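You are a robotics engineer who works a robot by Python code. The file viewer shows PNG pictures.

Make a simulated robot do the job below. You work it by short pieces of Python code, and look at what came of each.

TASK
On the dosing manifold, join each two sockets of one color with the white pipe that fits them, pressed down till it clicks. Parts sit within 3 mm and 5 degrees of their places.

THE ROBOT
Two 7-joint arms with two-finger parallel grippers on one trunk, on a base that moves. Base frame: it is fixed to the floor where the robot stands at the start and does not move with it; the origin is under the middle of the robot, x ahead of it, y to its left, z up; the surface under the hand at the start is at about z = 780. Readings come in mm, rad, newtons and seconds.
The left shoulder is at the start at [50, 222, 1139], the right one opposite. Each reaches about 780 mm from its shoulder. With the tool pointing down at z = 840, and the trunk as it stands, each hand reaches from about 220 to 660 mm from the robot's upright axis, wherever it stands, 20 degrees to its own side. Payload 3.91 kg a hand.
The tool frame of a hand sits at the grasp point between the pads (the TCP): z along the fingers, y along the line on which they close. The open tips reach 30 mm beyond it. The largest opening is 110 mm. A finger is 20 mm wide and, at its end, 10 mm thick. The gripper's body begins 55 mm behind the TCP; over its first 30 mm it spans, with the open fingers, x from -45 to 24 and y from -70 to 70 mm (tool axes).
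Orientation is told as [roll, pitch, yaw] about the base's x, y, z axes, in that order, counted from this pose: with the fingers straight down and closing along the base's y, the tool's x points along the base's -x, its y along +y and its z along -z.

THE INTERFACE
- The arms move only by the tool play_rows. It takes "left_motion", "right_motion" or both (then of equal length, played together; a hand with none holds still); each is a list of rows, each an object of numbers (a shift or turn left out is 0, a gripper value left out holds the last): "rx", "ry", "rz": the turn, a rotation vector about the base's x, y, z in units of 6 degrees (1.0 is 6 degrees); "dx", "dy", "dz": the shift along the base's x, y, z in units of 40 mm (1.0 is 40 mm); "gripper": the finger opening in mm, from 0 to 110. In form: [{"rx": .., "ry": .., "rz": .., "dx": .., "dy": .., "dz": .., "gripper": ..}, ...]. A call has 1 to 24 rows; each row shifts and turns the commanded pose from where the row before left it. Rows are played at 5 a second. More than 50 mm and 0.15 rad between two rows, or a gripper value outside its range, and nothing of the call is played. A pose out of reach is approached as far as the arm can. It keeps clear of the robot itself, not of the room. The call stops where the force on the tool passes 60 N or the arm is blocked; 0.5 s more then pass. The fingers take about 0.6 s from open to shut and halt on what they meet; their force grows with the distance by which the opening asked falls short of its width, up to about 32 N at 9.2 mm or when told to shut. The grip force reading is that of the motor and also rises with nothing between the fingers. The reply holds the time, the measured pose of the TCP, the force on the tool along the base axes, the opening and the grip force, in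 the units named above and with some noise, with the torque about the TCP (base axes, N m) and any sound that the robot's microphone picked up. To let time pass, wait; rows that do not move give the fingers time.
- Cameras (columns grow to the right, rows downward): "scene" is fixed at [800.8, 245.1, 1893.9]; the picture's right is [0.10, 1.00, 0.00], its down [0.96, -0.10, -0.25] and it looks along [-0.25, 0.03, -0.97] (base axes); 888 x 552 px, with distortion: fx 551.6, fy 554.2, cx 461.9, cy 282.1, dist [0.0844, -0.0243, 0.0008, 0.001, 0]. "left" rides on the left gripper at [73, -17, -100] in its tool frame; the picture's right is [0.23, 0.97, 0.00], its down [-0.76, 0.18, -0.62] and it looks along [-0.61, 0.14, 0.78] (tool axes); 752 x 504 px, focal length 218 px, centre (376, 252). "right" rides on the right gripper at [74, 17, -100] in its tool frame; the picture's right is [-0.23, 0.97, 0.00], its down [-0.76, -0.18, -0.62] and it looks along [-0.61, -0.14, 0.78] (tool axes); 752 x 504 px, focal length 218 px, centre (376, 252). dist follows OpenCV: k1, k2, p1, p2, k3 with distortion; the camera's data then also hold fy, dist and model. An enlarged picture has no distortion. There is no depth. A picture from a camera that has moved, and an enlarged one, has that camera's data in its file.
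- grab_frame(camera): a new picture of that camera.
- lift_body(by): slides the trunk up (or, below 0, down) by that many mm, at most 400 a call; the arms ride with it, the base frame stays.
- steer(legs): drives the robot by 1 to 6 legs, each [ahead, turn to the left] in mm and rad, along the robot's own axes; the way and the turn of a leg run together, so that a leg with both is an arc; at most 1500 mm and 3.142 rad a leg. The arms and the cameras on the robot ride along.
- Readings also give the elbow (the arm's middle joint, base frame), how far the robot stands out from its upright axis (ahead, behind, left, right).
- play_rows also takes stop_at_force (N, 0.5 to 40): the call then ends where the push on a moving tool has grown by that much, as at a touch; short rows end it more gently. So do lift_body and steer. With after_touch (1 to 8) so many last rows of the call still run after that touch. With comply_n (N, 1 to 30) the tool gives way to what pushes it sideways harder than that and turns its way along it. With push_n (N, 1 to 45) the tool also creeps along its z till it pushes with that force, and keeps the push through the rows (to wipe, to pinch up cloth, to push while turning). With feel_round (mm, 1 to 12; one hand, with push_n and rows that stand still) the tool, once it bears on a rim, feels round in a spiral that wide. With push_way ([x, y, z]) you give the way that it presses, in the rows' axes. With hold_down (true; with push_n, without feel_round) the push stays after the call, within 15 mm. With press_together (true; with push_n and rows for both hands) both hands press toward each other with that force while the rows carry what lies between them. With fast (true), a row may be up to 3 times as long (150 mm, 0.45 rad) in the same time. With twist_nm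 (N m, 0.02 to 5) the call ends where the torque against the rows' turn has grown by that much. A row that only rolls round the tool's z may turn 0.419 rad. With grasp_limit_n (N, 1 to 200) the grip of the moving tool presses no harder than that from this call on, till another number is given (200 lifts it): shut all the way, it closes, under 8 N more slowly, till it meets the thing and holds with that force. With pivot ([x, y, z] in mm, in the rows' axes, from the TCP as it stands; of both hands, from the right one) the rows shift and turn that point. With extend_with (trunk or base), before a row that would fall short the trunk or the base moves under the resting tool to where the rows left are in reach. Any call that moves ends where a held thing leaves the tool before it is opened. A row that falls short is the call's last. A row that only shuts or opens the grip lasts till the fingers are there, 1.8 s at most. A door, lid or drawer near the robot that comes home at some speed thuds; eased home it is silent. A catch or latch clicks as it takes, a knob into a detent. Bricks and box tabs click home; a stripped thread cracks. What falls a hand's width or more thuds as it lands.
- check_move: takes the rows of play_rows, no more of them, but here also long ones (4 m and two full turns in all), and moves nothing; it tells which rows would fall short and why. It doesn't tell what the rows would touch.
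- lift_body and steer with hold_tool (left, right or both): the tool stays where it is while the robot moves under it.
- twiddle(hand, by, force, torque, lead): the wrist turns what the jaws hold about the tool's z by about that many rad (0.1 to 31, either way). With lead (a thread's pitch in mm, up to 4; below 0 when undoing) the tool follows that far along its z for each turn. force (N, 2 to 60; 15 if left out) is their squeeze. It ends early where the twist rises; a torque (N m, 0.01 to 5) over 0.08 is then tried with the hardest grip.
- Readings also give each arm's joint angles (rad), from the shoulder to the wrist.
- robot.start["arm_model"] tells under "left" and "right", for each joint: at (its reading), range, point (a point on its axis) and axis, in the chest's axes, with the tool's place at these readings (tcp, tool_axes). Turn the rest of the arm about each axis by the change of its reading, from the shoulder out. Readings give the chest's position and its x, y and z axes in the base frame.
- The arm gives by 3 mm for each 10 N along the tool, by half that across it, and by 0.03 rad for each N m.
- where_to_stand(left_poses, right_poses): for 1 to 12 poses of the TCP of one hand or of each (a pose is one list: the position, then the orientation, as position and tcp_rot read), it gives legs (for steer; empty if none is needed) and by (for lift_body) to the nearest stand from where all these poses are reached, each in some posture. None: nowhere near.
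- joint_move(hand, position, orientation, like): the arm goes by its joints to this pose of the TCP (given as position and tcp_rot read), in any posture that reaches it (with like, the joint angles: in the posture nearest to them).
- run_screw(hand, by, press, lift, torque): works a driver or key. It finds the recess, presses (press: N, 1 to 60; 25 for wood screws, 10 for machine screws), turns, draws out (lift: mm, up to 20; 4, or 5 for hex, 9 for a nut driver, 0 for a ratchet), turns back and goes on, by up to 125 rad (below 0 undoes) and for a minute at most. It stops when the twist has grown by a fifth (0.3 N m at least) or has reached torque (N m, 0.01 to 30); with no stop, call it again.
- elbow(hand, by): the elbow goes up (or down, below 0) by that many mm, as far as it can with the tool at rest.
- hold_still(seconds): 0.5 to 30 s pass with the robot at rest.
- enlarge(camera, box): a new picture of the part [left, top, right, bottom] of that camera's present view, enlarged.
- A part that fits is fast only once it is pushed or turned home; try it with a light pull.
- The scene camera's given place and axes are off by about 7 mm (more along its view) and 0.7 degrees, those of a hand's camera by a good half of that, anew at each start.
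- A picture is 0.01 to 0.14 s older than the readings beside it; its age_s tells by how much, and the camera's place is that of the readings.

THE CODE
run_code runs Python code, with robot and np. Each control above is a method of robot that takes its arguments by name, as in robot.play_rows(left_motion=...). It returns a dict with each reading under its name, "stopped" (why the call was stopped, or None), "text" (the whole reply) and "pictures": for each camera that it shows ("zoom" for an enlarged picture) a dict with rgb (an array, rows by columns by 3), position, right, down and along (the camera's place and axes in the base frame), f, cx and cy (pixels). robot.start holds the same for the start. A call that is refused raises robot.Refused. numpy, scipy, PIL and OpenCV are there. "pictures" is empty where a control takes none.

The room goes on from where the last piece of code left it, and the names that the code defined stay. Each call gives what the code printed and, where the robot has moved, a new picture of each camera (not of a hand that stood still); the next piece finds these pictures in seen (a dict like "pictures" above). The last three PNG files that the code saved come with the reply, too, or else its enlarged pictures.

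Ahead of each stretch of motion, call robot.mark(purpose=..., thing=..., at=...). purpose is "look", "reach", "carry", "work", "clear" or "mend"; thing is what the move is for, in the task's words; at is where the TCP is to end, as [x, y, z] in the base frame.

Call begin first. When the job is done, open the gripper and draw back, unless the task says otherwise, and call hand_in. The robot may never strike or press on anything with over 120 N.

Request:
begin()

```text
The code runs in /workdir/runs/start0.
time_s: 0.0
left_position: [331.1, 231.6, 1046.6]
left_tcp_rot: [0.001, 0.0, 0.0]
left_contact_force: [-0.5, 0.3, -1.7]
left_torque: [-0.01, 0.01, 0.03]
left_width: 110.0
left_grasp_force: 0.0
left_joint angles: [-0.44, 2.272, 0.625, 2.215, -1.016, 1.262, -2.217]
left_elbow: [148.6, 443.5, 1311.5]
right_position: [486.5, -52.2, 1057.2]
right_tcp_rot: [-0.001, 0.002, -0.001]
right_contact_force: [-1.3, -0.2, -0.3]
right_torque: [0.0, -0.04, 0.01]
right_width: 110.1
right_grasp_force: 0.1
right_joint angles: [1.709, 0.298, -1.415, 1.361, -1.48, 1.787, -2.059]
right_elbow: [336.8, -290.9, 1180.4]
trunk travel left (down, up): [-381.0, 101.0]
robot x, y, heading: [-1.3, -2.7, 0.002]
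stands out: [532.0, 293.0, 514.0, 356.0]
chest position: [-0.5, -0.6, 1139.3]
chest axes: [[1.0, 0.0, 0.0], [0.0, 1.0, 0.0], [0.0, 0.0, 1.0]]
at 0 s; pictures: scene, right, left
```

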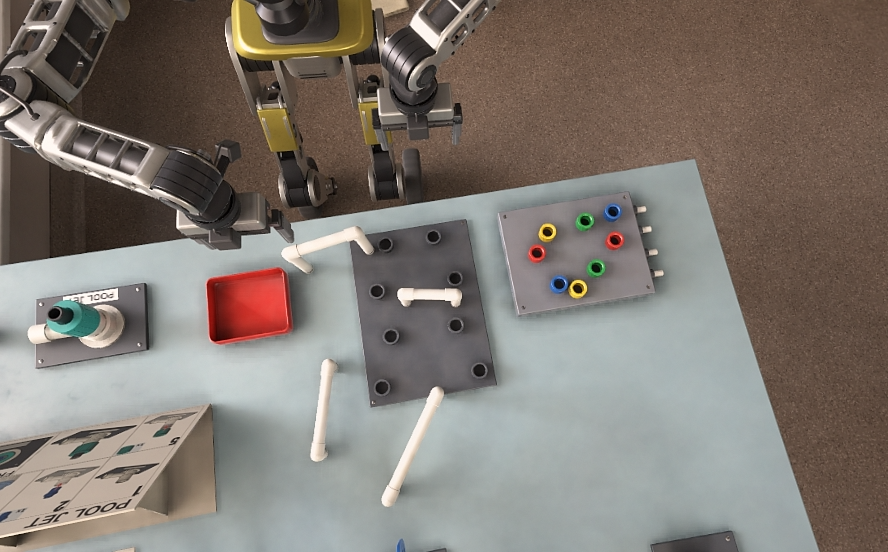

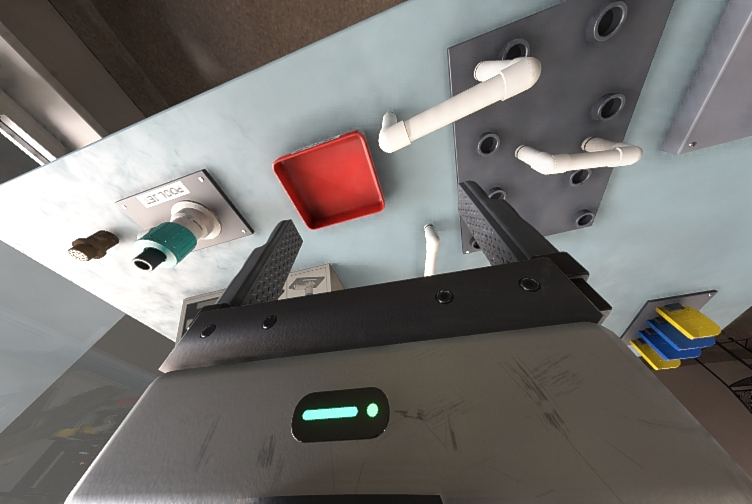

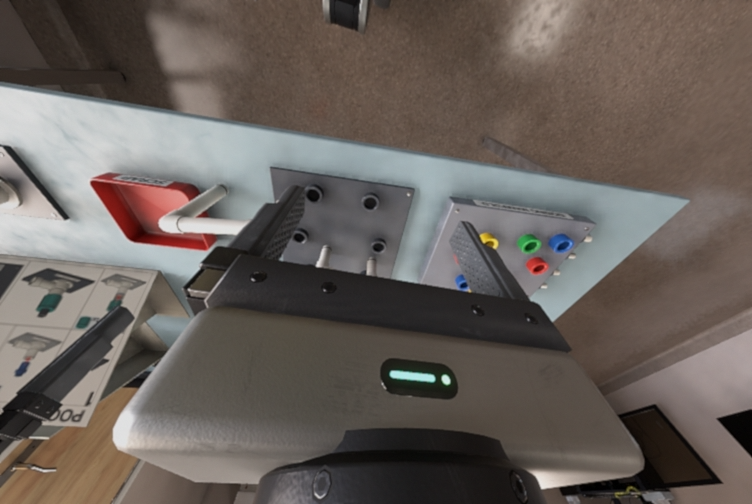

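```python
print(robot.start.keys())
for k,v in robot.start['pictures'].items():
    print(k,{a:(b if a!='rgb' else b.shape) for a,b in v.items()})
z1=robot.enlarge(camera='scene',box=[480,170,690,330])
z2=robot.enlarge(camera='scene',box=[260,200,510,360])
z3=robot.enlarge(camera='scene',box=[270,340,520,520])
for z in (z1,z2,z3):
    print({a:(b if a!='rgb' else b.shape) for a,b in z['pictures']['zoom'].items()})
print(z1['text'])
```

```text
dict_keys(['stopped', 'text', 'time_s', 'left_position', 'left_tcp_rot', 'left_contact_force', 'left_torque', 'left_width', 'left_grasp_force', 'left_joint angles', 'left_elbow', 'right_position', 'right_tcp_rot', 'right_contact_force', 'right_torque', 'right_width', 'right_grasp_force', 'right_joint angles', 'right_elbow', 'trunk travel left (down, up)', 'robot x, y, heading', 'stands out', 'chest position', 'chest axes', 'pictures', 'arm_model'])
scene {'position': array([ 800.8,  245.1, 1893.9]), 'right': array([0.0987, 0.9951, 0.    ]), 'down': array([ 0.9627, -0.0955, -0.2533]), 'along': array([-0.2521,  0.025 , -0.9674]), 'f': 551.6, 'cx': 461.9, 'cy': 282.1, 'fy': 554.2, 'dist': array([ 0.0844, -0.0243,  0.0008,  0.001 ,  0.    ]), 'model': 'radial', 'age_s': 0.085, 'rgb': (552, 888, 3)}
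right {'position': array([ 412.4,  -35.2, 1156.6]), 'right': array([2.287e-01, 9.736e-01, 4.000e-04]), 'down': array([ 0.7621, -0.1793,  0.6223]), 'along': array([ 0.6058, -0.142 , -0.7829]), 'f': 217.8, 'cx': 376.0, 'cy': 252.0, 'age_s': 0.083, 'rgb': (504, 752, 3)}
left {'position': array([ 257.9,  213.1, 1146.5]), 'right': array([-2.282e-01,  9.736e-01,  3.000e-04]), 'down': array([0.7618, 0.1783, 0.6228]), 'along': array([ 0.6063,  0.1423, -0.7824]), 'f': 217.8, 'cx': 376.0, 'cy': 252.0, 'age_s': 0.08, 'rgb': (504, 752, 3)}
{'position': array([ 800.8,  245.1, 1893.9]), 'right': array([0.0987, 0.9951, 0.    ]), 'down': array([ 0.9627, -0.0955, -0.2533]), 'along': array([-0.2521,  0.025 , -0.9674]), 'f': 1907.0, 'cx': 24.1, 'cy': 384.5, 'age_s': 0.085, 'rgb': (549, 888, 3)}
{'position': array([ 800.8,  245.1, 1893.9]), 'right': array([0.0987, 0.9951, 0.    ]), 'down': array([ 0.9627, -0.0955, -0.2533]), 'along': array([-0.2521,  0.025 , -0.9674]), 'f': 1908.0, 'cx': 706.7, 'cy': 281.9, 'age_s': 0.085, 'rgb': (549, 888, 3)}
{'position': array([ 800.8,  245.1, 1893.9]), 'right': array([0.0987, 0.9951, 0.    ]), 'down': array([ 0.9627, -0.0955, -0.2533]), 'along': array([-0.2521,  0.025 , -0.9674]), 'f': 1722.3, 'cx': 650.2, 'cy': -178.2, 'age_s': 0.085, 'rgb': (549, 888, 3)}
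3.46 times; it has an f, cx and cy of its own
at 0 s; pictures: 002_zoom.png, 003_zoom.png, 004_zoom.png
```

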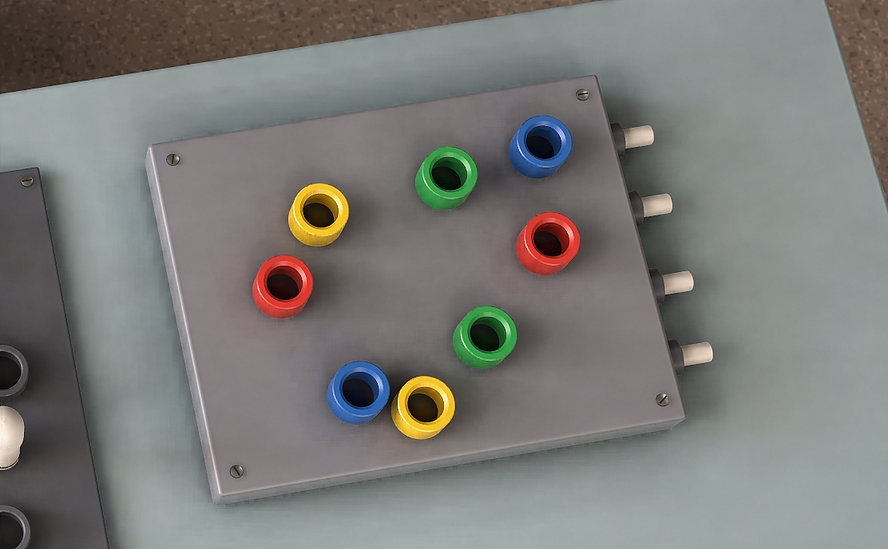

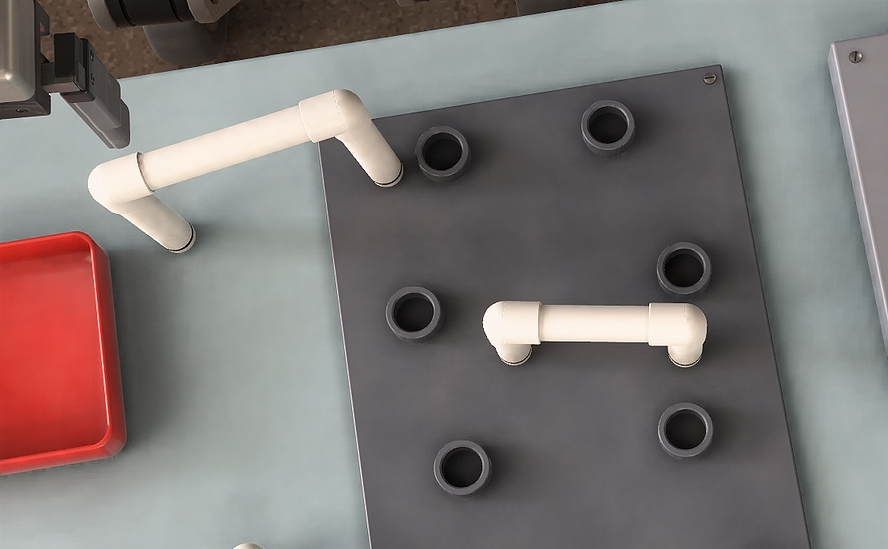

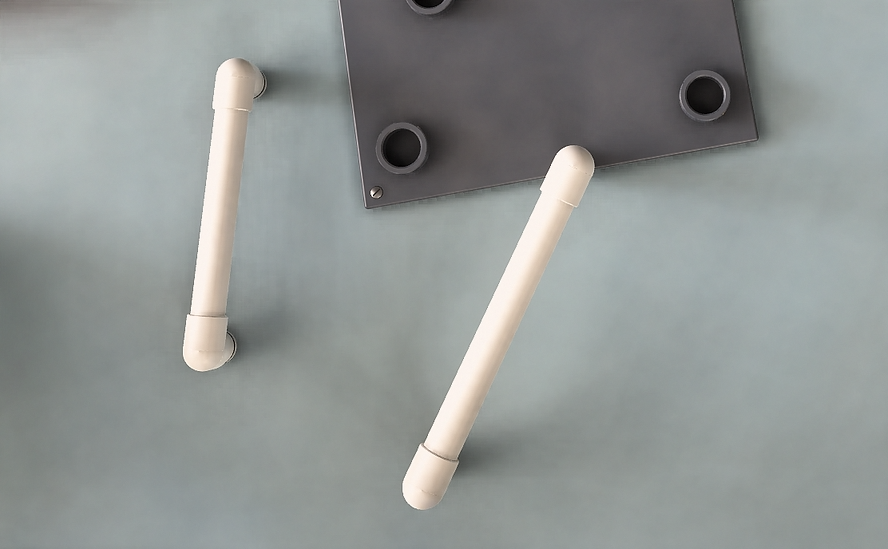

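```python
z4=robot.enlarge(camera='right',box=[360,10,670,215])
z5=robot.enlarge(camera='left',box=[130,140,430,300])
z6=robot.enlarge(camera='left',box=[420,180,620,310])
for z in (z4,z5,z6):
    print({a:(b if a!='rgb' else b.shape) for a,b in z['pictures']['zoom'].items()})
import json
print(robot.start['arm_model'])
```

```text
{'position': array([ 412.4,  -35.2, 1156.6]), 'right': array([2.287e-01, 9.736e-01, 4.000e-04]), 'down': array([ 0.7621, -0.1793,  0.6223]), 'along': array([ 0.6058, -0.142 , -0.7829]), 'f': 528.4, 'cx': 38.8, 'cy': 590.4, 'age_s': 0.083, 'rgb': (504, 752, 3)}
{'position': array([ 257.9,  213.1, 1146.5]), 'right': array([-2.282e-01,  9.736e-01,  3.000e-04]), 'down': array([0.7618, 0.1783, 0.6228]), 'along': array([ 0.6063,  0.1423, -0.7824]), 'f': 546.0, 'cx': 616.6, 'cy': 332.2, 'age_s': 0.08, 'rgb': (504, 752, 3)}
{'position': array([ 257.9,  213.1, 1146.5]), 'right': array([-2.282e-01,  9.736e-01,  3.000e-04]), 'down': array([0.7618, 0.1783, 0.6228]), 'along': array([ 0.6063,  0.1423, -0.7824]), 'f': 819.0, 'cx': -165.4, 'cy': 278.3, 'age_s': 0.08, 'rgb': (504, 752, 3)}
{'left': {'at': [-0.44017, 2.27294, 0.62413, 2.21517, -1.01578, 1.26135, -2.21727], 'range': [[-1.15192, 2.96706], [-0.40143, 2.56563], [-2.56563, 2.56563], [0.03491, 2.51327], [-2.86234, 2.86234], [-2.00713, 2.00713], [-3.00197, 3.00197]], 'point': [[50.0, 157.8, 0.0], [50.0, 222.2, 0.0], [74.6, 290.4, 52.2], [150.4, 441.9, 175.1], [218.8, 379.5, 157.0], [331.1, 230.6, 97.3], [331.1, 230.6, 42.3]], 'axis': [[0.0, -1.0, 0.0], [0.9047, 0.0, -0.4261], [-0.2752, -0.7634, -0.5843], [0.2648, 0.5241, -0.8095], [-0.5736, 0.7604, 0.3047], [0.7983, 0.6022, 0.0001], [0.0001, -0.0002, 1.0]], 'slides': [False, False, False, False, False, False, False], 'tcp': [331.1, 230.6, -92.7], 'tool_axes':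 [[-1.0, 0.0002, 0.0001], [0.0002, 1.0, 0.0002], [-0.0001, 0.0002, -1.0]]}, 'right': {'at': [1.70868, 0.29863, -1.41599, 1.36171, -1.47986, 1.78792, -2.05879], 'range': [[-1.15192, 2.96706], [-0.40143, 2.56563], [-2.56563, 2.56563], [0.03491, 2.51327], [-2.86234, 2.86234], [-2.00713, 2.00713], [-3.00197, 3.00197]], 'point': [[50.0, -157.8, 0.0], [50.0, -222.2, 0.0], [134.5, -248.5, 11.7], [337.1, -290.9, 43.0], [396.6, -221.1, 64.6], [486.2, -52.1, 106.9], [486.2, -52.1, 51.9]], 'axis': [[0.0, -1.0, 0.0], [0.1375, 0.0, -0.9905], [0.9467, -0.2942, 0.1314], [-0.1808, -0.1474, 0.9724], [0.4574, 0.8627, 0.2158], [-0.8835, 0.4684, 0.0001], [0.0001, 0.0003, -1.0]], 'slides': [False, False, False, False, False, False, False], 'tcp': [486.2, -52.1, -83.1], 'tool_axes': [[-1.0, -0.0005, -0.0001], [-0.0005, 1.0, 0.0003], [0.0001, 0.0003, -1.0]]}}
at 0 s; pictures: 005_zoom.png, 006_zoom.png, 007_zoom.png
```

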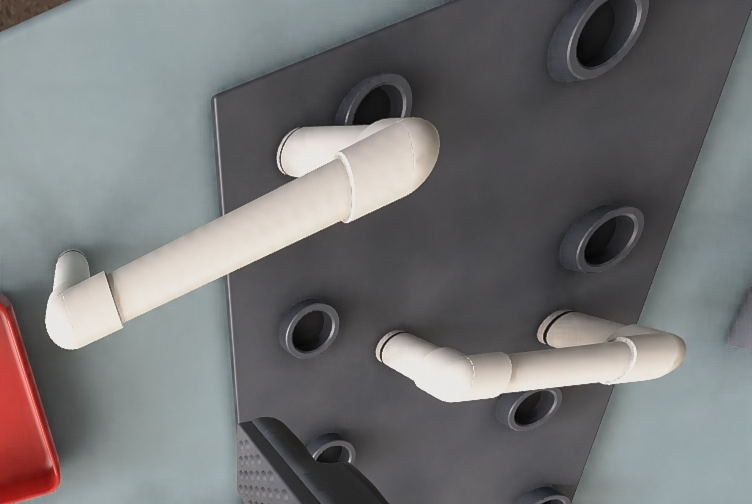

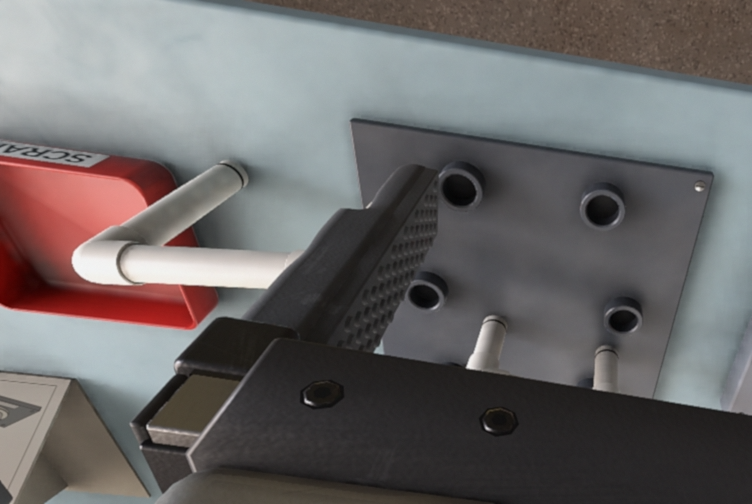

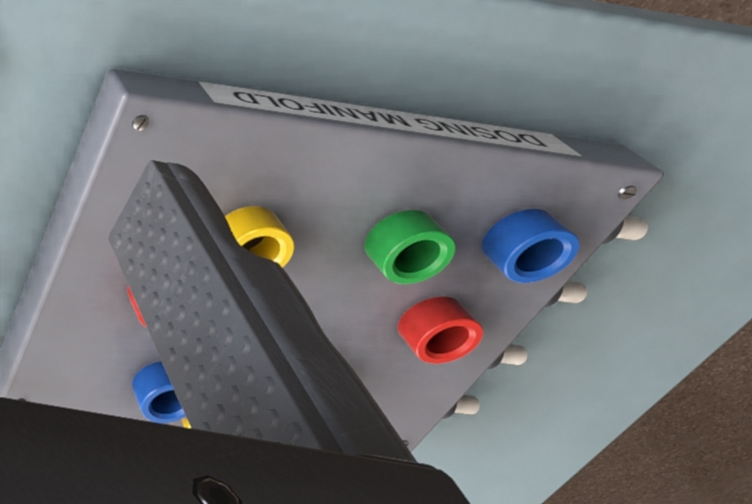

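```python
import cv2, PIL.Image as Image
from scipy.spatial.transform import Rotation as Rot
from scipy.optimize import least_squares
np.set_printoptions(precision=2,suppress=True,linewidth=160)
def Z(r): return r['pictures']['zoom']
def ray(p,u,v):
    if 'dist' in p:
        K=np.array([[p['f'],0,p['cx']],[0,p['fy'],p['cy']],[0,0,1.]])
        x,y=cv2.undistortPoints(np.array([[[u,v]]],float),K,np.array(p['dist']))[0,0]
    else:
        x,y=(u-p['cx'])/p['f'],(v-p['cy'])/p['f']
    d=np.array(p['along'])+x*np.array(p['right'])+y*np.array(p['down'])
    return np.array(p['position'],float),d/np.linalg.norm(d)
def onz(p,u,v,z):
    o,d=ray(p,u,v); return o+d*(z-o[2])/d[2]
def tri(*obs):
    A=np.zeros((3,3));b=np.zeros(3);R=[]
    for p,u,v in obs:
        o,d=ray(p,u,v);M=np.eye(3)-np.outer(d,d);A+=M;b+=M@o;R.append((o,M))
    X=np.linalg.solve(A,b)
    return X,[round(float(np.linalg.norm(M@(X-o))),1) for o,M in R]
S1,S2,S3,R1,L1,L2=map(Z,(z1,z2,z3,z4,z5,z6))
print('green near',tri((S1,447,174),(L2,420,256)))
print('blue near',tri((S1,543,143),(L2,541,256)))
print('red left',tri((S1,551,240),(L2,449,340)))
print('blue far',tri((S1,360,390),(L2,168,403)))
print('screw',tri((S1,173,159),(L2,140,123)),tri((S1,583,94),(L2,627,191)))
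print('plate screw',tri((S2,709,78),(L1,700,186)))
print('plate sock',tri((S2,608,124),(L1,603,208)),tri((S2,608,124),(R1,608,22)))
print('plate sock',tri((S2,413,312),(L1,424,295)),tri((S2,413,312),(R1,310,330)))
print('plate sock',tri((S2,684,268),(L1,623,319)),tri((S2,684,268),(R1,609,239)))
print('A foot',tri((S2,180,237),(L1,233,175)),tri((S2,180,237),(R1,72,264)))
print('A elbow',tri((S2,111,184),(L1,97,260)),tri((S2,111,184),(R1,72,318)))
print('A elbow2',tri((S2,341,112),(R1,400,156)))
print('B elbow',tri((S2,504,323),(R1,445,375)),tri((S2,686,324),(R1,660,355)))
print('B feet',tri((S2,515,350),(R1,394,347)),tri((S2,685,352),(R1,556,328)))
```

```text
green near (array([421.64, 534.07, 837.55]), [1.1, 1.1])
blue near (array([408.61, 592.88, 836.33]), [0.4, 0.4])
red left (array([467.46, 589.  , 833.97]), [0.6, 0.6])
blue far (array([545.06, 467.13, 833.54]), [3.3, 3.3])
screw (array([392.03, 377.15, 828.03]), [2.7, 2.7]) (array([374.44, 626.99, 818.7 ]), [2.0, 2.0])
plate screw (array([389.63, 293.14, 809.8 ]), [6.3, 6.3])
plate sock (array([415.9 , 232.38, 815.7 ]), [8.5, 8.5]) (array([418.73, 223.35, 816.49]), [1.5, 1.5])
plate sock (array([520.35, 112.26, 805.58]), [12.4, 12.4]) (array([520.96, 102.34, 818.64]), [1.1, 1.1])
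plate sock (array([506.79, 268.49, 808.71]), [7.9, 7.9]) (array([510.63, 260.01, 813.94]), [1.1, 1.1])
A foot (array([460.07, -25.19, 786.77]), [15.3, 15.3]) (array([458.77, -29.84, 811.93]), [4.1, 4.1])
A elbow (array([462.71, -34.3 , 899.47]), [14.2, 14.2]) (array([461.92, -36.2 , 925.69]), [3.9, 3.9])
A elbow2 (array([436.13,  84.02, 927.14]), [0.4, 0.4])
B elbow (array([545.11, 157.13, 863.87]), [0.5, 0.5]) (array([556.95, 257.69, 870.06]), [0.2, 0.2])
B feet (array([546.63, 158.55, 807.04]), [1.0, 1.0]) (array([557.99, 256.18, 803.63]), [0.5, 0.5])
at 0 s; pictures: none, as the robot has not moved
```

```python
SC=robot.start['pictures']['scene']
for uv in [(0,265),(350,212),(695,160),(815,550)]: print(uv,onz(SC,*uv,790))
sock={'Y1':(319,212),'Y2':(424,405),'G1':(447,174),'G2':(486,335),'B1':(543,143),'B2':(360,390),'R1':(283,284),'R2':(551,240)}
P={k:onz(S1,*v,835) for k,v in sock.items()}
for c in 'YGBR':
    d=P[c+'2']-P[c+'1'];print(c,P[c+'1'],P[c+'2'],np.linalg.norm(d),np.degrees(np.arctan2(d[1],d[0])))
for z in (850,900,950):
    a,b=onz(S3,235,78,z),onz(S3,205,350,z);c,d=onz(S3,574,166,z),onz(S3,424,488,z)
    print(z,a,b,np.linalg.norm(a-b),c,d,np.linalg.norm(c-d))
zz=[robot.enlarge(camera='scene',box=[250,345,420,470]),robot.enlarge(camera='right',box=[380,200,505,284]),robot.enlarge(camera='scene',box=[200,0,500,230])]
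```

```text
(0, 265) [ 386.3  -642.65  790.  ]
(350, 212) [336.62  51.5  790.  ]
(695, 160) [293.09 799.92 790.  ]
(815, 550) [1059.33  846.38  790.  ]
Y [437.64 455.34 835.  ] [559.52 499.04 835.  ] 129.47287098587609 19.72565769978127
G [421.54 533.9  835.  ] [521.77 541.01 835.  ] 100.49092036803161 4.059863863179719
B [407.77 593.64 835.  ] [547.12 463.85 835.  ] 190.4217531036855 -42.96639399060766
R [479.56 428.38 835.  ] [468.26 588.14 835.  ] 160.1610093512396 94.04411401450194
850 [662.99   7.15 850.  ] [818.41 -16.12 850.  ] 157.1558679441303 [735.1  206.02 850.  ] [905.95 105.34 850.  ] 198.3105882510979
900 [669.59  18.55 900.  ] [817.57  -3.61 900.  ] 149.6285249062853 [738.25 207.89 900.  ] [900.92 112.04 900.  ] 188.812044892007
950 [676.19  29.95 950.  ] [816.72   8.91 950.  ] 142.10118186844025 [741.39 209.76 950.  ] [895.88 118.73 950.  ] 179.31350153291623
at 0 s; pictures: 008_zoom.png, 009_zoom.png, 010_zoom.png
```

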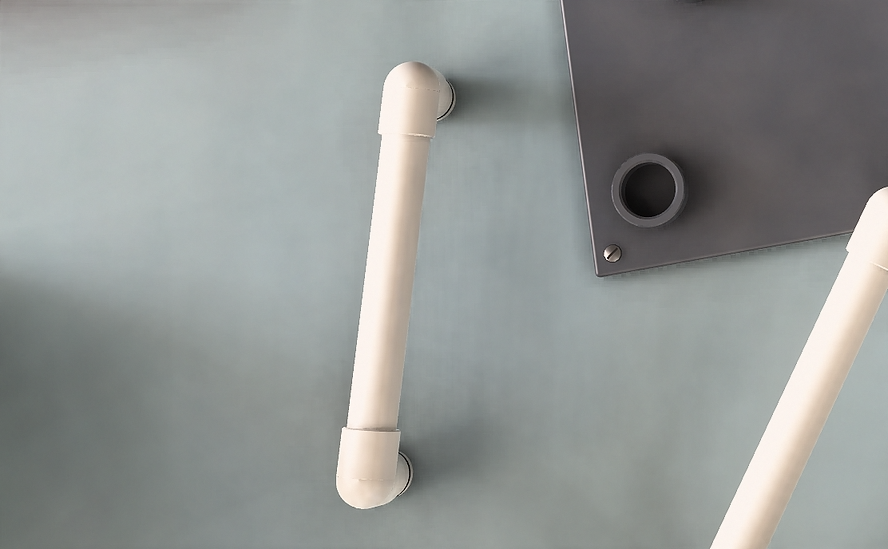

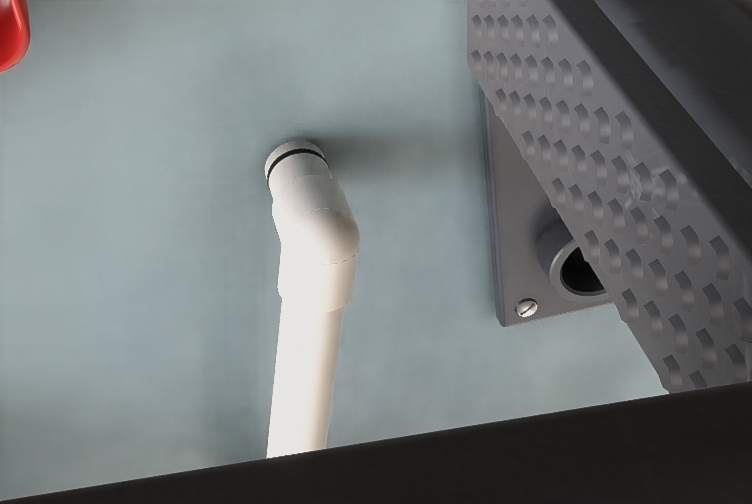

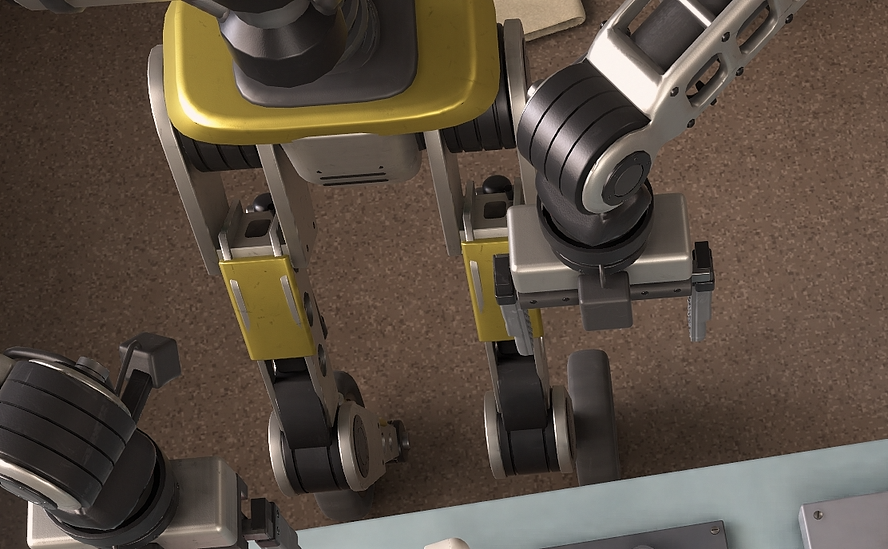

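```python
def proj(p,X):
    X=np.atleast_2d(X)-np.array(p['position'])
    c=np.stack([X@np.array(p['right']),X@np.array(p['down']),X@np.array(p['along'])],-1)
    if 'dist' in p:
        K=np.array([[p['f'],0,p['cx']],[0,p['fy'],p['cy']],[0,0,1.]])
        return cv2.projectPoints(c.reshape(-1,1,3),np.zeros(3),np.zeros(3),K,np.array(p['dist']))[0].reshape(-1,2)
    return np.stack([p['cx']+p['f']*c[...,0]/c[...,2],p['cy']+p['f']*c[...,1]/c[...,2]],-1)
def rect(p,c,half=25,res=0.2):
    n=int(round(2*half/res))+1; g=np.linspace(-half,half,n)
    X=np.stack([c[0]+g[:,None]+0*g[None,:],c[1]+g[None,:]+0*g[:,None],np.full((n,n),c[2])],-1)
    uv=proj(p,X.reshape(-1,3)).reshape(n,n,2).astype(np.float32)
    return cv2.remap(np.ascontiguousarray(p['rgb']),uv[...,0],uv[...,1],cv2.INTER_CUBIC)
def zoom_at(cam,full,X,k=6):
    H,W=full['rgb'].shape[:2];u,v=proj(full,X)[0];w,h=W/k,H/k
    l=min(max(u-w/2,0),W-w);t=min(max(v-h/2,0),H-h)
    return Z(robot.enlarge(camera=cam,box=[int(l),int(t),int(l+w),int(t+h)]))
def save(a,n): Image.fromarray(a).save(n)
SM=zoom_at('scene',SC,np.array([480,510,835.]))
save(SM['rgb'],'a.png')
save(np.vstack([np.hstack([rect(SM,P[c+i]) for c in 'YGBR']) for i in '12']),'b.png')
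poses=[[740,-5,860,0,0,-0.15],[820,160,915,0,0,-0.53],[820,160,990,0,0,-0.53],[551,207,885,0,0,1.45],[449,24,945,0,0,-1.36],[474,508,880,0,0,1.64],[471,537,910,0,0,0.07],[477,529,940,0,0,-0.75],[498,477,970,0,0,0.34]]
print(robot.where_to_stand(left_poses=poses))
for uv,z in [((310,55),1150),((310,55),1000),((315,76),800),((315,76),900),((400,197),100),((280,150),400)]: print(uv,onz(SC,*uv,z))
```

```text
{'stopped': None, 'text': 'legs: [[150.0, 0.0], [0.0, -0.524]]\nby: -100.0', 'legs': [[150.0, 0.0], [0.0, -0.524]], 'by': -100.0, 'pictures': {}}
(310, 55) [ 227.59   67.92 1150.  ]
(310, 55) [ 112.     32.19 1000.  ]
(315, 76) [ 11.69  -6.66 800.  ]
(315, 76) [ 83.83  16.35 900.  ]
(400, 197) [  7.52 106.41 100.  ]
(280, 150) [ -40.45 -210.65  400.  ]
at 0 s; pictures: scene, a.png, b.png
```

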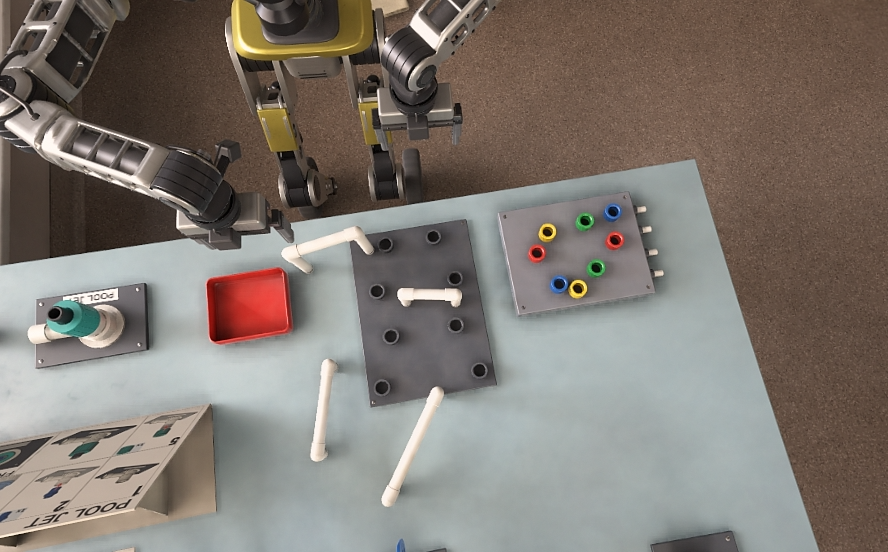

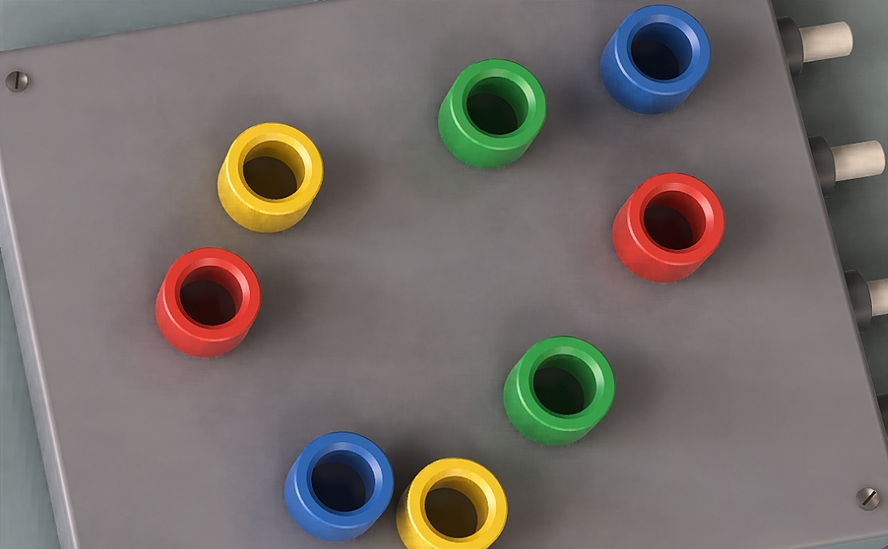

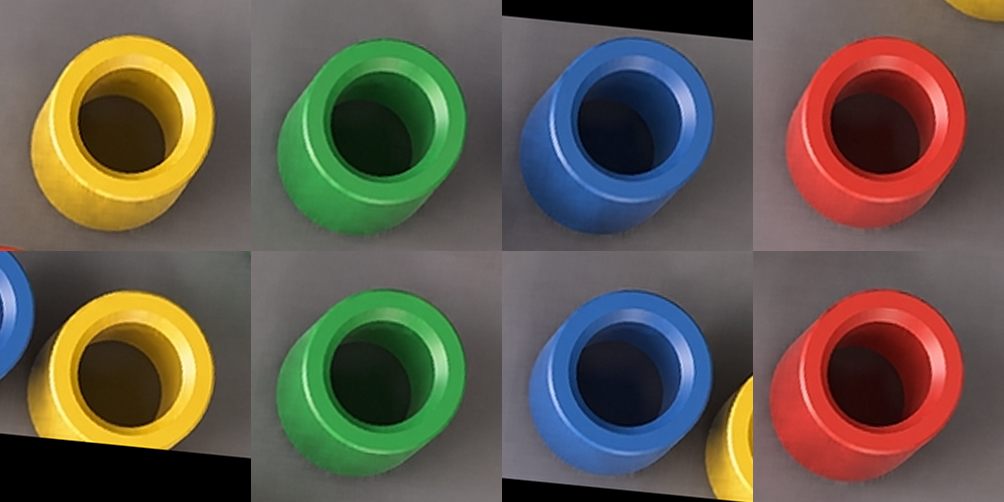

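```python
AM=robot.start['arm_model']['left']
q0=np.array(AM['at']);rng=np.array(AM['range']);pts=np.array(AM['point']);axs=np.array(AM['axis'])
def fk(q):
    R=np.eye(3);t=np.zeros(3);el=None
    for i in range(7):
        if i==3: el=R@pts[3]+t
        Ri=Rot.from_rotvec(axs[i]*(q[i]-q0[i])).as_matrix()
        t=R@(pts[i]-Ri@pts[i])+t;R=R@Ri
    return R@np.array(AM['tcp'])+t,R@np.array(AM['tool_axes']).T,el
R0=np.diag([-1.,1,-1])
def Rz(a): return Rot.from_euler('z',a).as_matrix()
def ik(p,R,qs):
    def f(q):
        a,b,_=fk(q);m=np.minimum(q-rng[:,0],rng[:,1]-q)
        return np.r_[(a-p)/10,Rot.from_matrix(b@R.T).as_rotvec()*30,0.3*np.maximum(0,0.5-m),0.01*(q-qs)]
    s=least_squares(f,np.clip(qs,rng[:,0]+1e-3,rng[:,1]-1e-3),bounds=(rng[:,0],rng[:,1]),max_nfev=60)
    return s.x,np.linalg.norm(s.fun[:6])
T=[('C',740,-5,860,-0.15),('red',474,508,880,1.64),('B',551,207,885,1.45),('green',471,537,910,0.07),('D',820,160,915,-0.53),('blue',477,529,940,-0.75),('D2',820,160,915,2.61),('blue2',477,529,940,2.39),('A',449,24,945,1.78),('A2',449,24,945,-1.36),('yel',498,477,970,0.34)]
for L,th in [(170,-0.3),(160,-0.4),(195,-0.2)]:
    b=np.array([L*np.sin(th)/th,L*(1-np.cos(th))/th,1139.3]);print(L,th,b)
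    for n,x,y,z,yaw in T:
        q,e=ik(Rz(-th)@(np.array([x,y,z])-b),Rz(yaw-th)@R0,q0)
        print('  ',n,q,round(e,2),'margin',np.minimum(q-rng[:,0],rng[:,1]-q).min().round(2),'elbow',Rz(th)@fk(q)[2]+b)
```

```text
170 -0.3 [ 167.46  -25.31 1139.3 ]
   C [-1.15  2.57  0.71  1.57 -1.16  0.9  -2.28] 6.24 margin 0.0 elbow [ 555.54  245.5  1229.86]
   red [ 0.79  2.17 -1.53  1.81 -1.23  0.88 -1.68] 0.0 margin 0.39 elbow [ 254.23  448.86 1247.69]
   B [-0.46  1.93  0.04  2.28 -1.61  1.03 -0.58] 0.0 margin 0.23 elbow [ 424.53  419.64 1223.83]
   green [-1.15  0.9   1.3   1.87 -1.86  1.73 -3.  ] 6.12 margin 0.0 elbow [ 206.17  451.29 1064.95]
   D [-1.15  2.45  0.68  1.24 -1.1   1.1  -3.  ] 4.1 margin 0.0 elbow [ 547.32  278.27 1221.61]
   blue [-0.63  2.51 -1.34  1.74 -2.43 -0.79 -2.35] 0.0 margin 0.05 elbow [ 470.82  312.92 1321.31]
   D2 [-1.15  2.57  0.48  1.06 -0.76  1.08 -0.15] 1.34 margin 0.0 elbow [ 555.68  248.81 1226.66]
   blue2 [ 1.34  2.22 -1.54  1.75 -1.46  1.4  -0.94] 0.0 margin 0.34 elbow [ 201.51  457.15 1178.04]
   A [-0.93  2.53  0.93  2.5  -1.42  1.03  0.61] 0.0 margin 0.02 elbow [ 528.6   260.54 1280.18]
   A2 [-0.94  2.53  0.93  2.5  -1.42  1.03 -2.53] 0.0 margin 0.02 elbow [ 528.82  260.89 1279.55]
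   yel [-0.98  0.95  1.41  1.89 -1.8   1.98 -2.82] 0.0 margin 0.03 elbow [ 232.52  452.44 1049.16]
160 -0.4 [ 155.77  -31.58 1139.3 ]
   C [-1.15  2.57  0.6   1.48 -1.06  0.89 -2.34] 2.89 margin 0.0 elbow [ 569.22  200.61 1228.25]
   red [ 0.49  2.24 -1.58  1.75 -0.84  0.67 -1.96] 0.0 margin 0.33 elbow [ 311.1   411.31 1287.9 ]
   B [-0.11  2.01 -0.42  2.3  -1.57  0.9  -0.63] 0.0 margin 0.21 elbow [ 423.33  393.23 1254.94]
   green [-1.15  0.79  1.36  1.86 -1.91  1.76 -3.  ] 7.7 margin 0.0 elbow [ 213.68  430.21 1056.07]
   D [-1.15  2.27  0.73  1.26 -1.2   1.16 -3.  ] 3.7 margin 0.0 elbow [ 549.38  280.73 1207.95]
   blue [-1.15  0.98  1.29  2.25 -1.86  1.95 -3.  ] 22.19 margin 0.0 elbow [ 265.05  443.67 1073.47]
   D2 [-1.15  2.46  0.43  1.   -0.75  1.11 -0.2 ] 0.0 margin 0.0 elbow [ 564.81  232.42 1219.1 ]
   blue2 [ 1.1   2.33 -1.56  1.68 -1.28  1.21 -1.05] 0.0 margin 0.24 elbow [ 222.32  431.65 1224.99]
   A [-0.87  2.4   0.83  2.51 -1.41  1.05  0.57] 1.08 margin 0.0 elbow [ 532.48  256.59 1276.42]
   A2 [-0.88  2.4   0.84  2.51 -1.41  1.06 -2.56] 1.08 margin 0.0 elbow [ 532.98  257.36 1274.95]
   yel [ 1.45  2.3  -1.48  1.84 -1.49  1.55 -2.86] 0.0 margin 0.14 elbow [ 211.56  440.87 1163.64]
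195 -0.2 [ 193.7   -19.44 1139.3 ]
   C [-1.15  2.57  0.8   1.69 -1.25  0.89 -2.21] 9.1 margin 0.0 elbow [ 552.74  287.66 1231.26]
   red [ 0.85  2.12 -1.48  1.88 -1.35  0.96 -1.59] 0.0 margin 0.45 elbow [ 238.48  467.78 1232.12]
   B [-0.69  2.09  0.26  2.31 -1.59  0.95 -0.49] 0.0 margin 0.2 elbow [ 447.39  417.19 1243.65]
   green [-1.15  0.97  1.26  1.92 -1.83  1.71 -3.  ] 5.04 margin 0.0 elbow [ 202.75  466.44 1071.26]
   D [-1.15  2.57  0.69  1.27 -1.05  1.07 -3.  ] 3.77 margin 0.0 elbow [ 552.82  289.04 1229.53]
   blue [-0.52  2.57 -1.21  1.82 -2.65 -0.68 -2.2 ] 0.01 margin 0.0 elbow [ 444.52  337.83 1343.79]
   D2 [-1.15  2.57  0.65  1.2  -0.94  1.08 -0.02] 2.86 margin 0.0 elbow [ 552.81  289.57 1228.95]
   blue2 [ 1.33  2.16 -1.51  1.82 -1.47  1.4  -0.89] 0.0 margin 0.41 elbow [ 198.05  470.78 1176.53]
   A [-1.15  2.57  1.18  2.48 -1.47  1.19  0.66] 0.81 margin 0.0 elbow [ 551.54  284.32 1238.03]
   A2 [-1.15  2.57  1.18  2.48 -1.47  1.19 -2.48] 0.81 margin 0.0 elbow [ 551.54  284.32 1238.03]
   yel [-0.94  1.01  1.32  1.97 -1.76  1.97 -2.76] 0.0 margin 0.04 elbow [ 230.42  468.01 1051.88]
at 0 s; pictures: none, as the robot has not moved
```

```python
qn=np.array([1.6,0.8,-1.4,1.6,-1.5,1.7,-1.0])
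for L,th in [(170,-0.3),(185,-0.25)]:
    b=np.array([L*np.sin(th)/th,L*(1-np.cos(th))/th,1139.3]);print(L,th,b)
    for n,x,y,z,yaw in T+[('B3',551,207,885,1.45+np.pi),('green3',471,537,910,0.07+np.pi)]:
        best=[]
        for q7 in (-2,0,2):
            qs=qn.copy();qs[6]=q7
            q,e=ik(Rz(-th)@(np.array([x,y,z])-b),Rz(yaw-th)@R0,qs);best.append((e+0.01*np.linalg.norm(q[:6]-qn[:6]),q,e))
        _,q,e=min(best,key=lambda a:a[0])
        print('  ',n,q,round(e,2),'margin',np.minimum(q-rng[:,0],rng[:,1]-q).min().round(2),'elbow',Rz(th)@fk(q)[2]+b)
print(robot.check_move(left_motion=[{'dx':(540-331)/40,'dy':(190-231)/40,'dz':-1,'rz':1.4}])['text'])
```

```text
170 -0.3 [ 167.46  -25.31 1139.3 ]
   C [ 1.38  0.54 -1.55  1.24 -1.7   1.44 -2.29] 0.0 margin 0.56 elbow [ 570.24  225.2  1089.57]
   red [ 0.97  2.17 -1.6   1.81 -1.33  0.99 -1.64] 0.0 margin 0.39 elbow [ 236.32  454.47 1224.96]
   B [ 1.38  1.53 -1.64  2.28 -1.75  1.38 -0.62] 0.0 margin 0.23 elbow [ 399.24  445.95 1131.84]
   green [ 0.17  2.27 -1.35  1.72 -0.55  0.67  2.54] 0.0 margin 0.29 elbow [ 327.38  408.71 1315.1 ]
   D [ 1.09  0.54 -0.51  0.94 -2.41  1.87  2.95] 0.0 margin 0.05 elbow [ 551.74  239.67 1033.97]
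   blue [ 1.47  2.22 -1.57  1.74 -1.52  1.48  2.21] 0.0 margin 0.34 elbow [ 198.31  458.37 1156.34]
   D2 [ 1.5   0.74 -1.57  0.94 -1.59  1.51 -0.03] 0.0 margin 0.5 elbow [ 558.37  280.66 1123.6 ]
   blue2 [ 1.47  2.22 -1.57  1.75 -1.53  1.48 -0.93] 0.0 margin 0.34 elbow [ 198.22  458.38 1155.72]
   A [ 1.64  0.78 -1.66  2.49 -1.57  1.51  0.65] 0.0 margin 0.02 elbow [ 553.56  292.47 1153.27]
   A2 [ 1.64  0.78 -1.66  2.49 -1.57  1.51 -2.49] 0.0 margin 0.02 elbow [ 553.53  292.54 1153.27]
   yel [ 1.42  2.19 -1.44  1.89 -1.49  1.55 -2.79] 0.0 margin 0.21 elbow [ 209.77  460.76 1165.32]
   B3 [ 1.29  1.53 -1.55  2.28 -1.75  1.39  2.52] 0.0 margin 0.23 elbow [ 398.98  446.03 1130.73]
   green3 [ 1.14  2.21 -1.59  1.72 -1.36  1.18 -0.17] 0.0 margin 0.36 elbow [ 215.59  455.32 1206.99]
185 -0.25 [ 183.08  -23.   1139.3 ]
   C [ 1.38  0.48 -1.56  1.25 -1.71  1.45 -2.26] 0.0 margin 0.56 elbow [ 576.22  229.69 1088.41]
   red [ 1.04  2.15 -1.6   1.85 -1.4   1.04 -1.6 ] 0.0 margin 0.41 elbow [ 227.5   462.82 1213.42]
   B [ 1.37  1.46 -1.63  2.31 -1.76  1.4  -0.58] 0.0 margin 0.2 elbow [ 408.01  452.16 1128.03]
   green [ 0.12  2.29 -1.29  1.76 -0.56  0.65  2.55] 0.0 margin 0.28 elbow [ 330.28  413.44 1319.73]
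   D [ 1.08  0.49 -0.52  0.99 -2.42  1.89  2.97] 0.0 margin 0.03 elbow [ 555.35  246.18 1028.24]
   blue [ 1.48  2.2  -1.57  1.79 -1.54  1.49  2.23] 0.0 margin 0.37 elbow [ 196.64  464.07 1153.  ]
   D2 [ 1.51  0.7  -1.57  0.99 -1.59  1.51  0.01] 0.0 margin 0.5 elbow [ 563.14  290.5  1123.65]
   blue2 [ 1.49  2.2  -1.57  1.79 -1.54  1.49 -0.91] 0.0 margin 0.37 elbow [ 196.57  464.07 1152.58]
   A [ 1.63  0.69 -1.65  2.49 -1.57  1.51  0.69] 0.0 margin 0.02 elbow [ 564.19  288.08 1153.28]
   A2 [ 1.63  0.69 -1.65  2.49 -1.57  1.51 -2.45] 0.0 margin 0.02 elbow [ 564.16  288.15 1153.28]
   yel [ 1.41  2.16 -1.43  1.94 -1.48  1.54 -2.77] 0.0 margin 0.23 elbow [ 209.51  466.89 1166.27]
   B3 [ 0.82  1.45 -1.05  2.31 -1.78  1.46  2.55] 0.0 margin 0.2 elbow [ 403.65  452.76 1110.3 ]
   green3 [ 1.2   2.19 -1.58  1.76 -1.42  1.22 -0.13] 0.0 margin 0.38 elbow [ 208.72  462.52 1194.94]
left hand would fall short: row 1 (row 1: joint 1, 2 at its end (1 is at the shoulder); short by 22.0 mm and 0.017 rad; another posture of the arm reaches the last pose; with extend_with the robot looks for a place from which the rows are in reach)
at 0 s; pictures: scene
```

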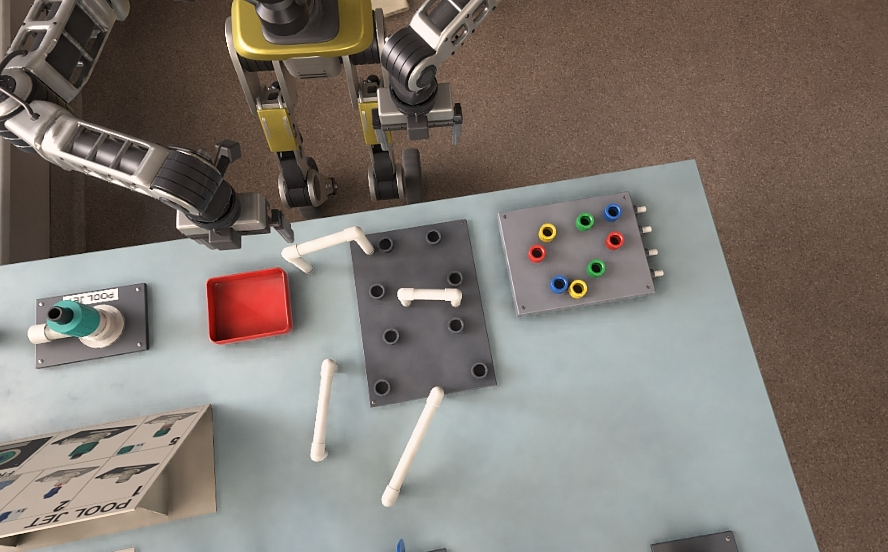

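```python
import time
def ikm(p,R,qs,n=25):
    q=qs.copy()
    for it in range(n):
        Rm=np.eye(3);t=np.zeros(3);A=[];Pp=[]
        for i in range(7):
            A.append(Rm@axs[i]);Pp.append(Rm@pts[i]+t)
            Ri=cv2.Rodrigues(axs[i]*(q[i]-q0[i]))[0]
            t=Rm@(pts[i]-Ri@pts[i])+t;Rm=Rm@Ri
        tc=Rm@np.array(AM['tcp'])+t;Rt=Rm@np.array(AM['tool_axes']).T
        A=np.array(A);Pp=np.array(Pp)
        J=np.vstack([np.cross(A,tc-Pp).T/300,A.T]);e=np.r_[(p-tc)/300,cv2.Rodrigues(R@Rt.T)[0].ravel()]
        Ji=J.T@np.linalg.inv(J@J.T+1e-3*np.eye(6))
        g=np.exp(-(q-rng[:,0])/0.15)-np.exp(-(rng[:,1]-q)/0.15);g[6]=0
        dq=Ji@e+((np.eye(7)-np.linalg.pinv(J)@J)@g*0.25 if it<n-3 else 0)
        q=q+dq*min(1,0.4/np.abs(dq).max()) if np.abs(dq).max()>0 else q
    return q,np.linalg.norm(e)
TT=[('C',740,-5,860,-0.15),('red',474,508,880,1.64),('B',551,207,885,1.45),('green',471,537,910,0.07),('D',820,160,915,2.61),('Dup',800,180,1000,2.61),('blue',477,529,940,2.39),('A',449,24,945,1.78),('Aup',449,24,1010,1.78),('yel',498,477,970,0.34)]
t0=time.time();res=[]
for bx in (110,130,150,170):
  for by in (0,-35):
    for th in (-0.35,-0.45,-0.55,-0.65):
      for h in (0,-60,-100):
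        b=np.array([bx,by,1139.3+h]);ms=[]
        for n,x,y,z,yaw in TT:
            q,e=ikm(Rz(-th)@(np.array([x,y,z])-b),Rz(0.5)@R0,q0)
            m=np.minimum(q-rng[:,0],rng[:,1]-q)[:6].min();m=min(m,q[3]-0.45)
            ms.append(m if e<0.01 else -1)
        res.append((min(ms),bx,by,th,h,np.array(ms)))
res.sort(key=lambda a:-a[0])
for r in res[:8]:print(r)
print()
for r in [r for r in res if r[4]==0][:6]:print(r)
print(time.time()-t0)
```

```text
(np.float64(-0.0400914727878976), 110, -35, -0.55, 0, array([-0.04,  0.17,  0.31,  0.12, -0.01,  0.25,  0.07, -0.04, -0.01,  0.02]))
(np.float64(-0.05057101035223521), 110, 0, -0.65, 0, array([ 0.01,  0.15,  0.23,  0.1 ,  0.1 ,  0.4 ,  0.05, -0.05, -0.02, -0.  ]))
(np.float64(-0.051310454894161195), 130, 0, -0.55, 0, array([-0.05,  0.15,  0.2 ,  0.11,  0.06,  0.31,  0.05, -0.03,  0.01,  0.01]))
(np.float64(-0.07786978062935734), 110, -35, -0.45, -60, array([-0.03,  0.09,  0.33,  0.03, -0.05,  0.16, -0.02,  0.07,  0.15, -0.08]))
(np.float64(-0.07853738993979453), 150, 0, -0.55, 0, array([-0.02,  0.15,  0.13,  0.1 ,  0.13,  0.39,  0.05, -0.08, -0.05, -0.  ]))
(np.float64(-0.07923761973286192), 150, -35, -0.45, 0, array([-0.06,  0.17,  0.21,  0.12,  0.04,  0.27,  0.07, -0.08, -0.05,  0.02]))
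(np.float64(-0.08085220314080743), 150, -35, -0.35, -60, array([-0.08,  0.09,  0.24,  0.04,  0.01,  0.15, -0.02,  0.03,  0.12, -0.07]))
(np.float64(-0.08171115715794319), 170, 0, -0.45, 0, array([-0.08,  0.15,  0.11,  0.11,  0.08,  0.3 ,  0.06, -0.05, -0.01,  0.01]))

(np.float64(-0.0400914727878976), 110, -35, -0.55, 0, array([-0.04,  0.17,  0.31,  0.12, -0.01,  0.25,  0.07, -0.04, -0.01,  0.02]))
(np.float64(-0.05057101035223521), 110, 0, -0.65, 0, array([ 0.01,  0.15,  0.23,  0.1 ,  0.1 ,  0.4 ,  0.05, -0.05, -0.02, -0.  ]))
(np.float64(-0.051310454894161195), 130, 0, -0.55, 0, array([-0.05,  0.15,  0.2 ,  0.11,  0.06,  0.31,  0.05, -0.03,  0.01,  0.01]))
(np.float64(-0.07853738993979453), 150, 0, -0.55, 0, array([-0.02,  0.15,  0.13,  0.1 ,  0.13,  0.39,  0.05, -0.08, -0.05, -0.  ]))
(np.float64(-0.07923761973286192), 150, -35, -0.45, 0, array([-0.06,  0.17,  0.21,  0.12,  0.04,  0.27,  0.07, -0.08, -0.05,  0.02]))
(np.float64(-0.08171115715794319), 170, 0, -0.45, 0, array([-0.08,  0.15,  0.11,  0.11,  0.08,  0.3 ,  0.06, -0.05, -0.01,  0.01]))
3.8853187561035156
at 0 s; pictures: none, as the robot has not moved
```

```python
from scipy import ndimage as ndi
F={k:v.copy() for k,v in P.items()}
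for k,uv in {'p1':(386,244),'p2':(433,237),'p3':(377,291),'p4':(455,278),'p5':(391,336),'p6':(456,325),'p7':(382,387),'p8':(479,370)}.items(): F[k]=onz(SC,*uv,815)
F['s1']=onz(S2,709,78,803);F['s2']=onz(S3,376,192,803)
for k,uv in {'s3':(173,159),'s4':(583,94),'s5':(237,471),'s6':(663,399)}.items(): F[k]=onz(S1,*uv,820)
def visible(full,X,m=8):
    H,W=full['rgb'].shape[:2];u,v=proj(full,X)[0]
    return m<u<W-m and m<v<H-m and (X-full['position'])@full['along']>0
def sheet(ims,labels,n=6,name='a.png'):
    out=[]
    for im,l in zip(ims,labels):
        im=im.copy();cv2.putText(im,l,(3,14),0,0.5,(255,0,255),1);out.append(im)
    while len(out)%n: out.append(np.zeros_like(out[0]))
    save(np.vstack([np.hstack(out[i:i+n]) for i in range(0,len(out),n)]),name)
V=[]
def view(cam,full,keys,vmax=1e9):
    v={'cam':cam,'full':full,'z':{k:zoom_at(cam,full,F[k]) for k in keys if visible(full,F[k]) and proj(full,F[k])[0,1]<vmax},'obs':{}}
    V.append(v);return v
for cam,nm in (('scene','a.png'),('right','b.png'),('left','c.png')):
    v=view(cam,robot.start['pictures'][cam],list(F),1e9 if cam=='scene' else 295)
    sheet([rect(p,F[k],30,0.3) for k,p in v['z'].items()],list(v['z']),6,nm)
```

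```text
at 0 s; pictures: a.png, b.png, c.png
```

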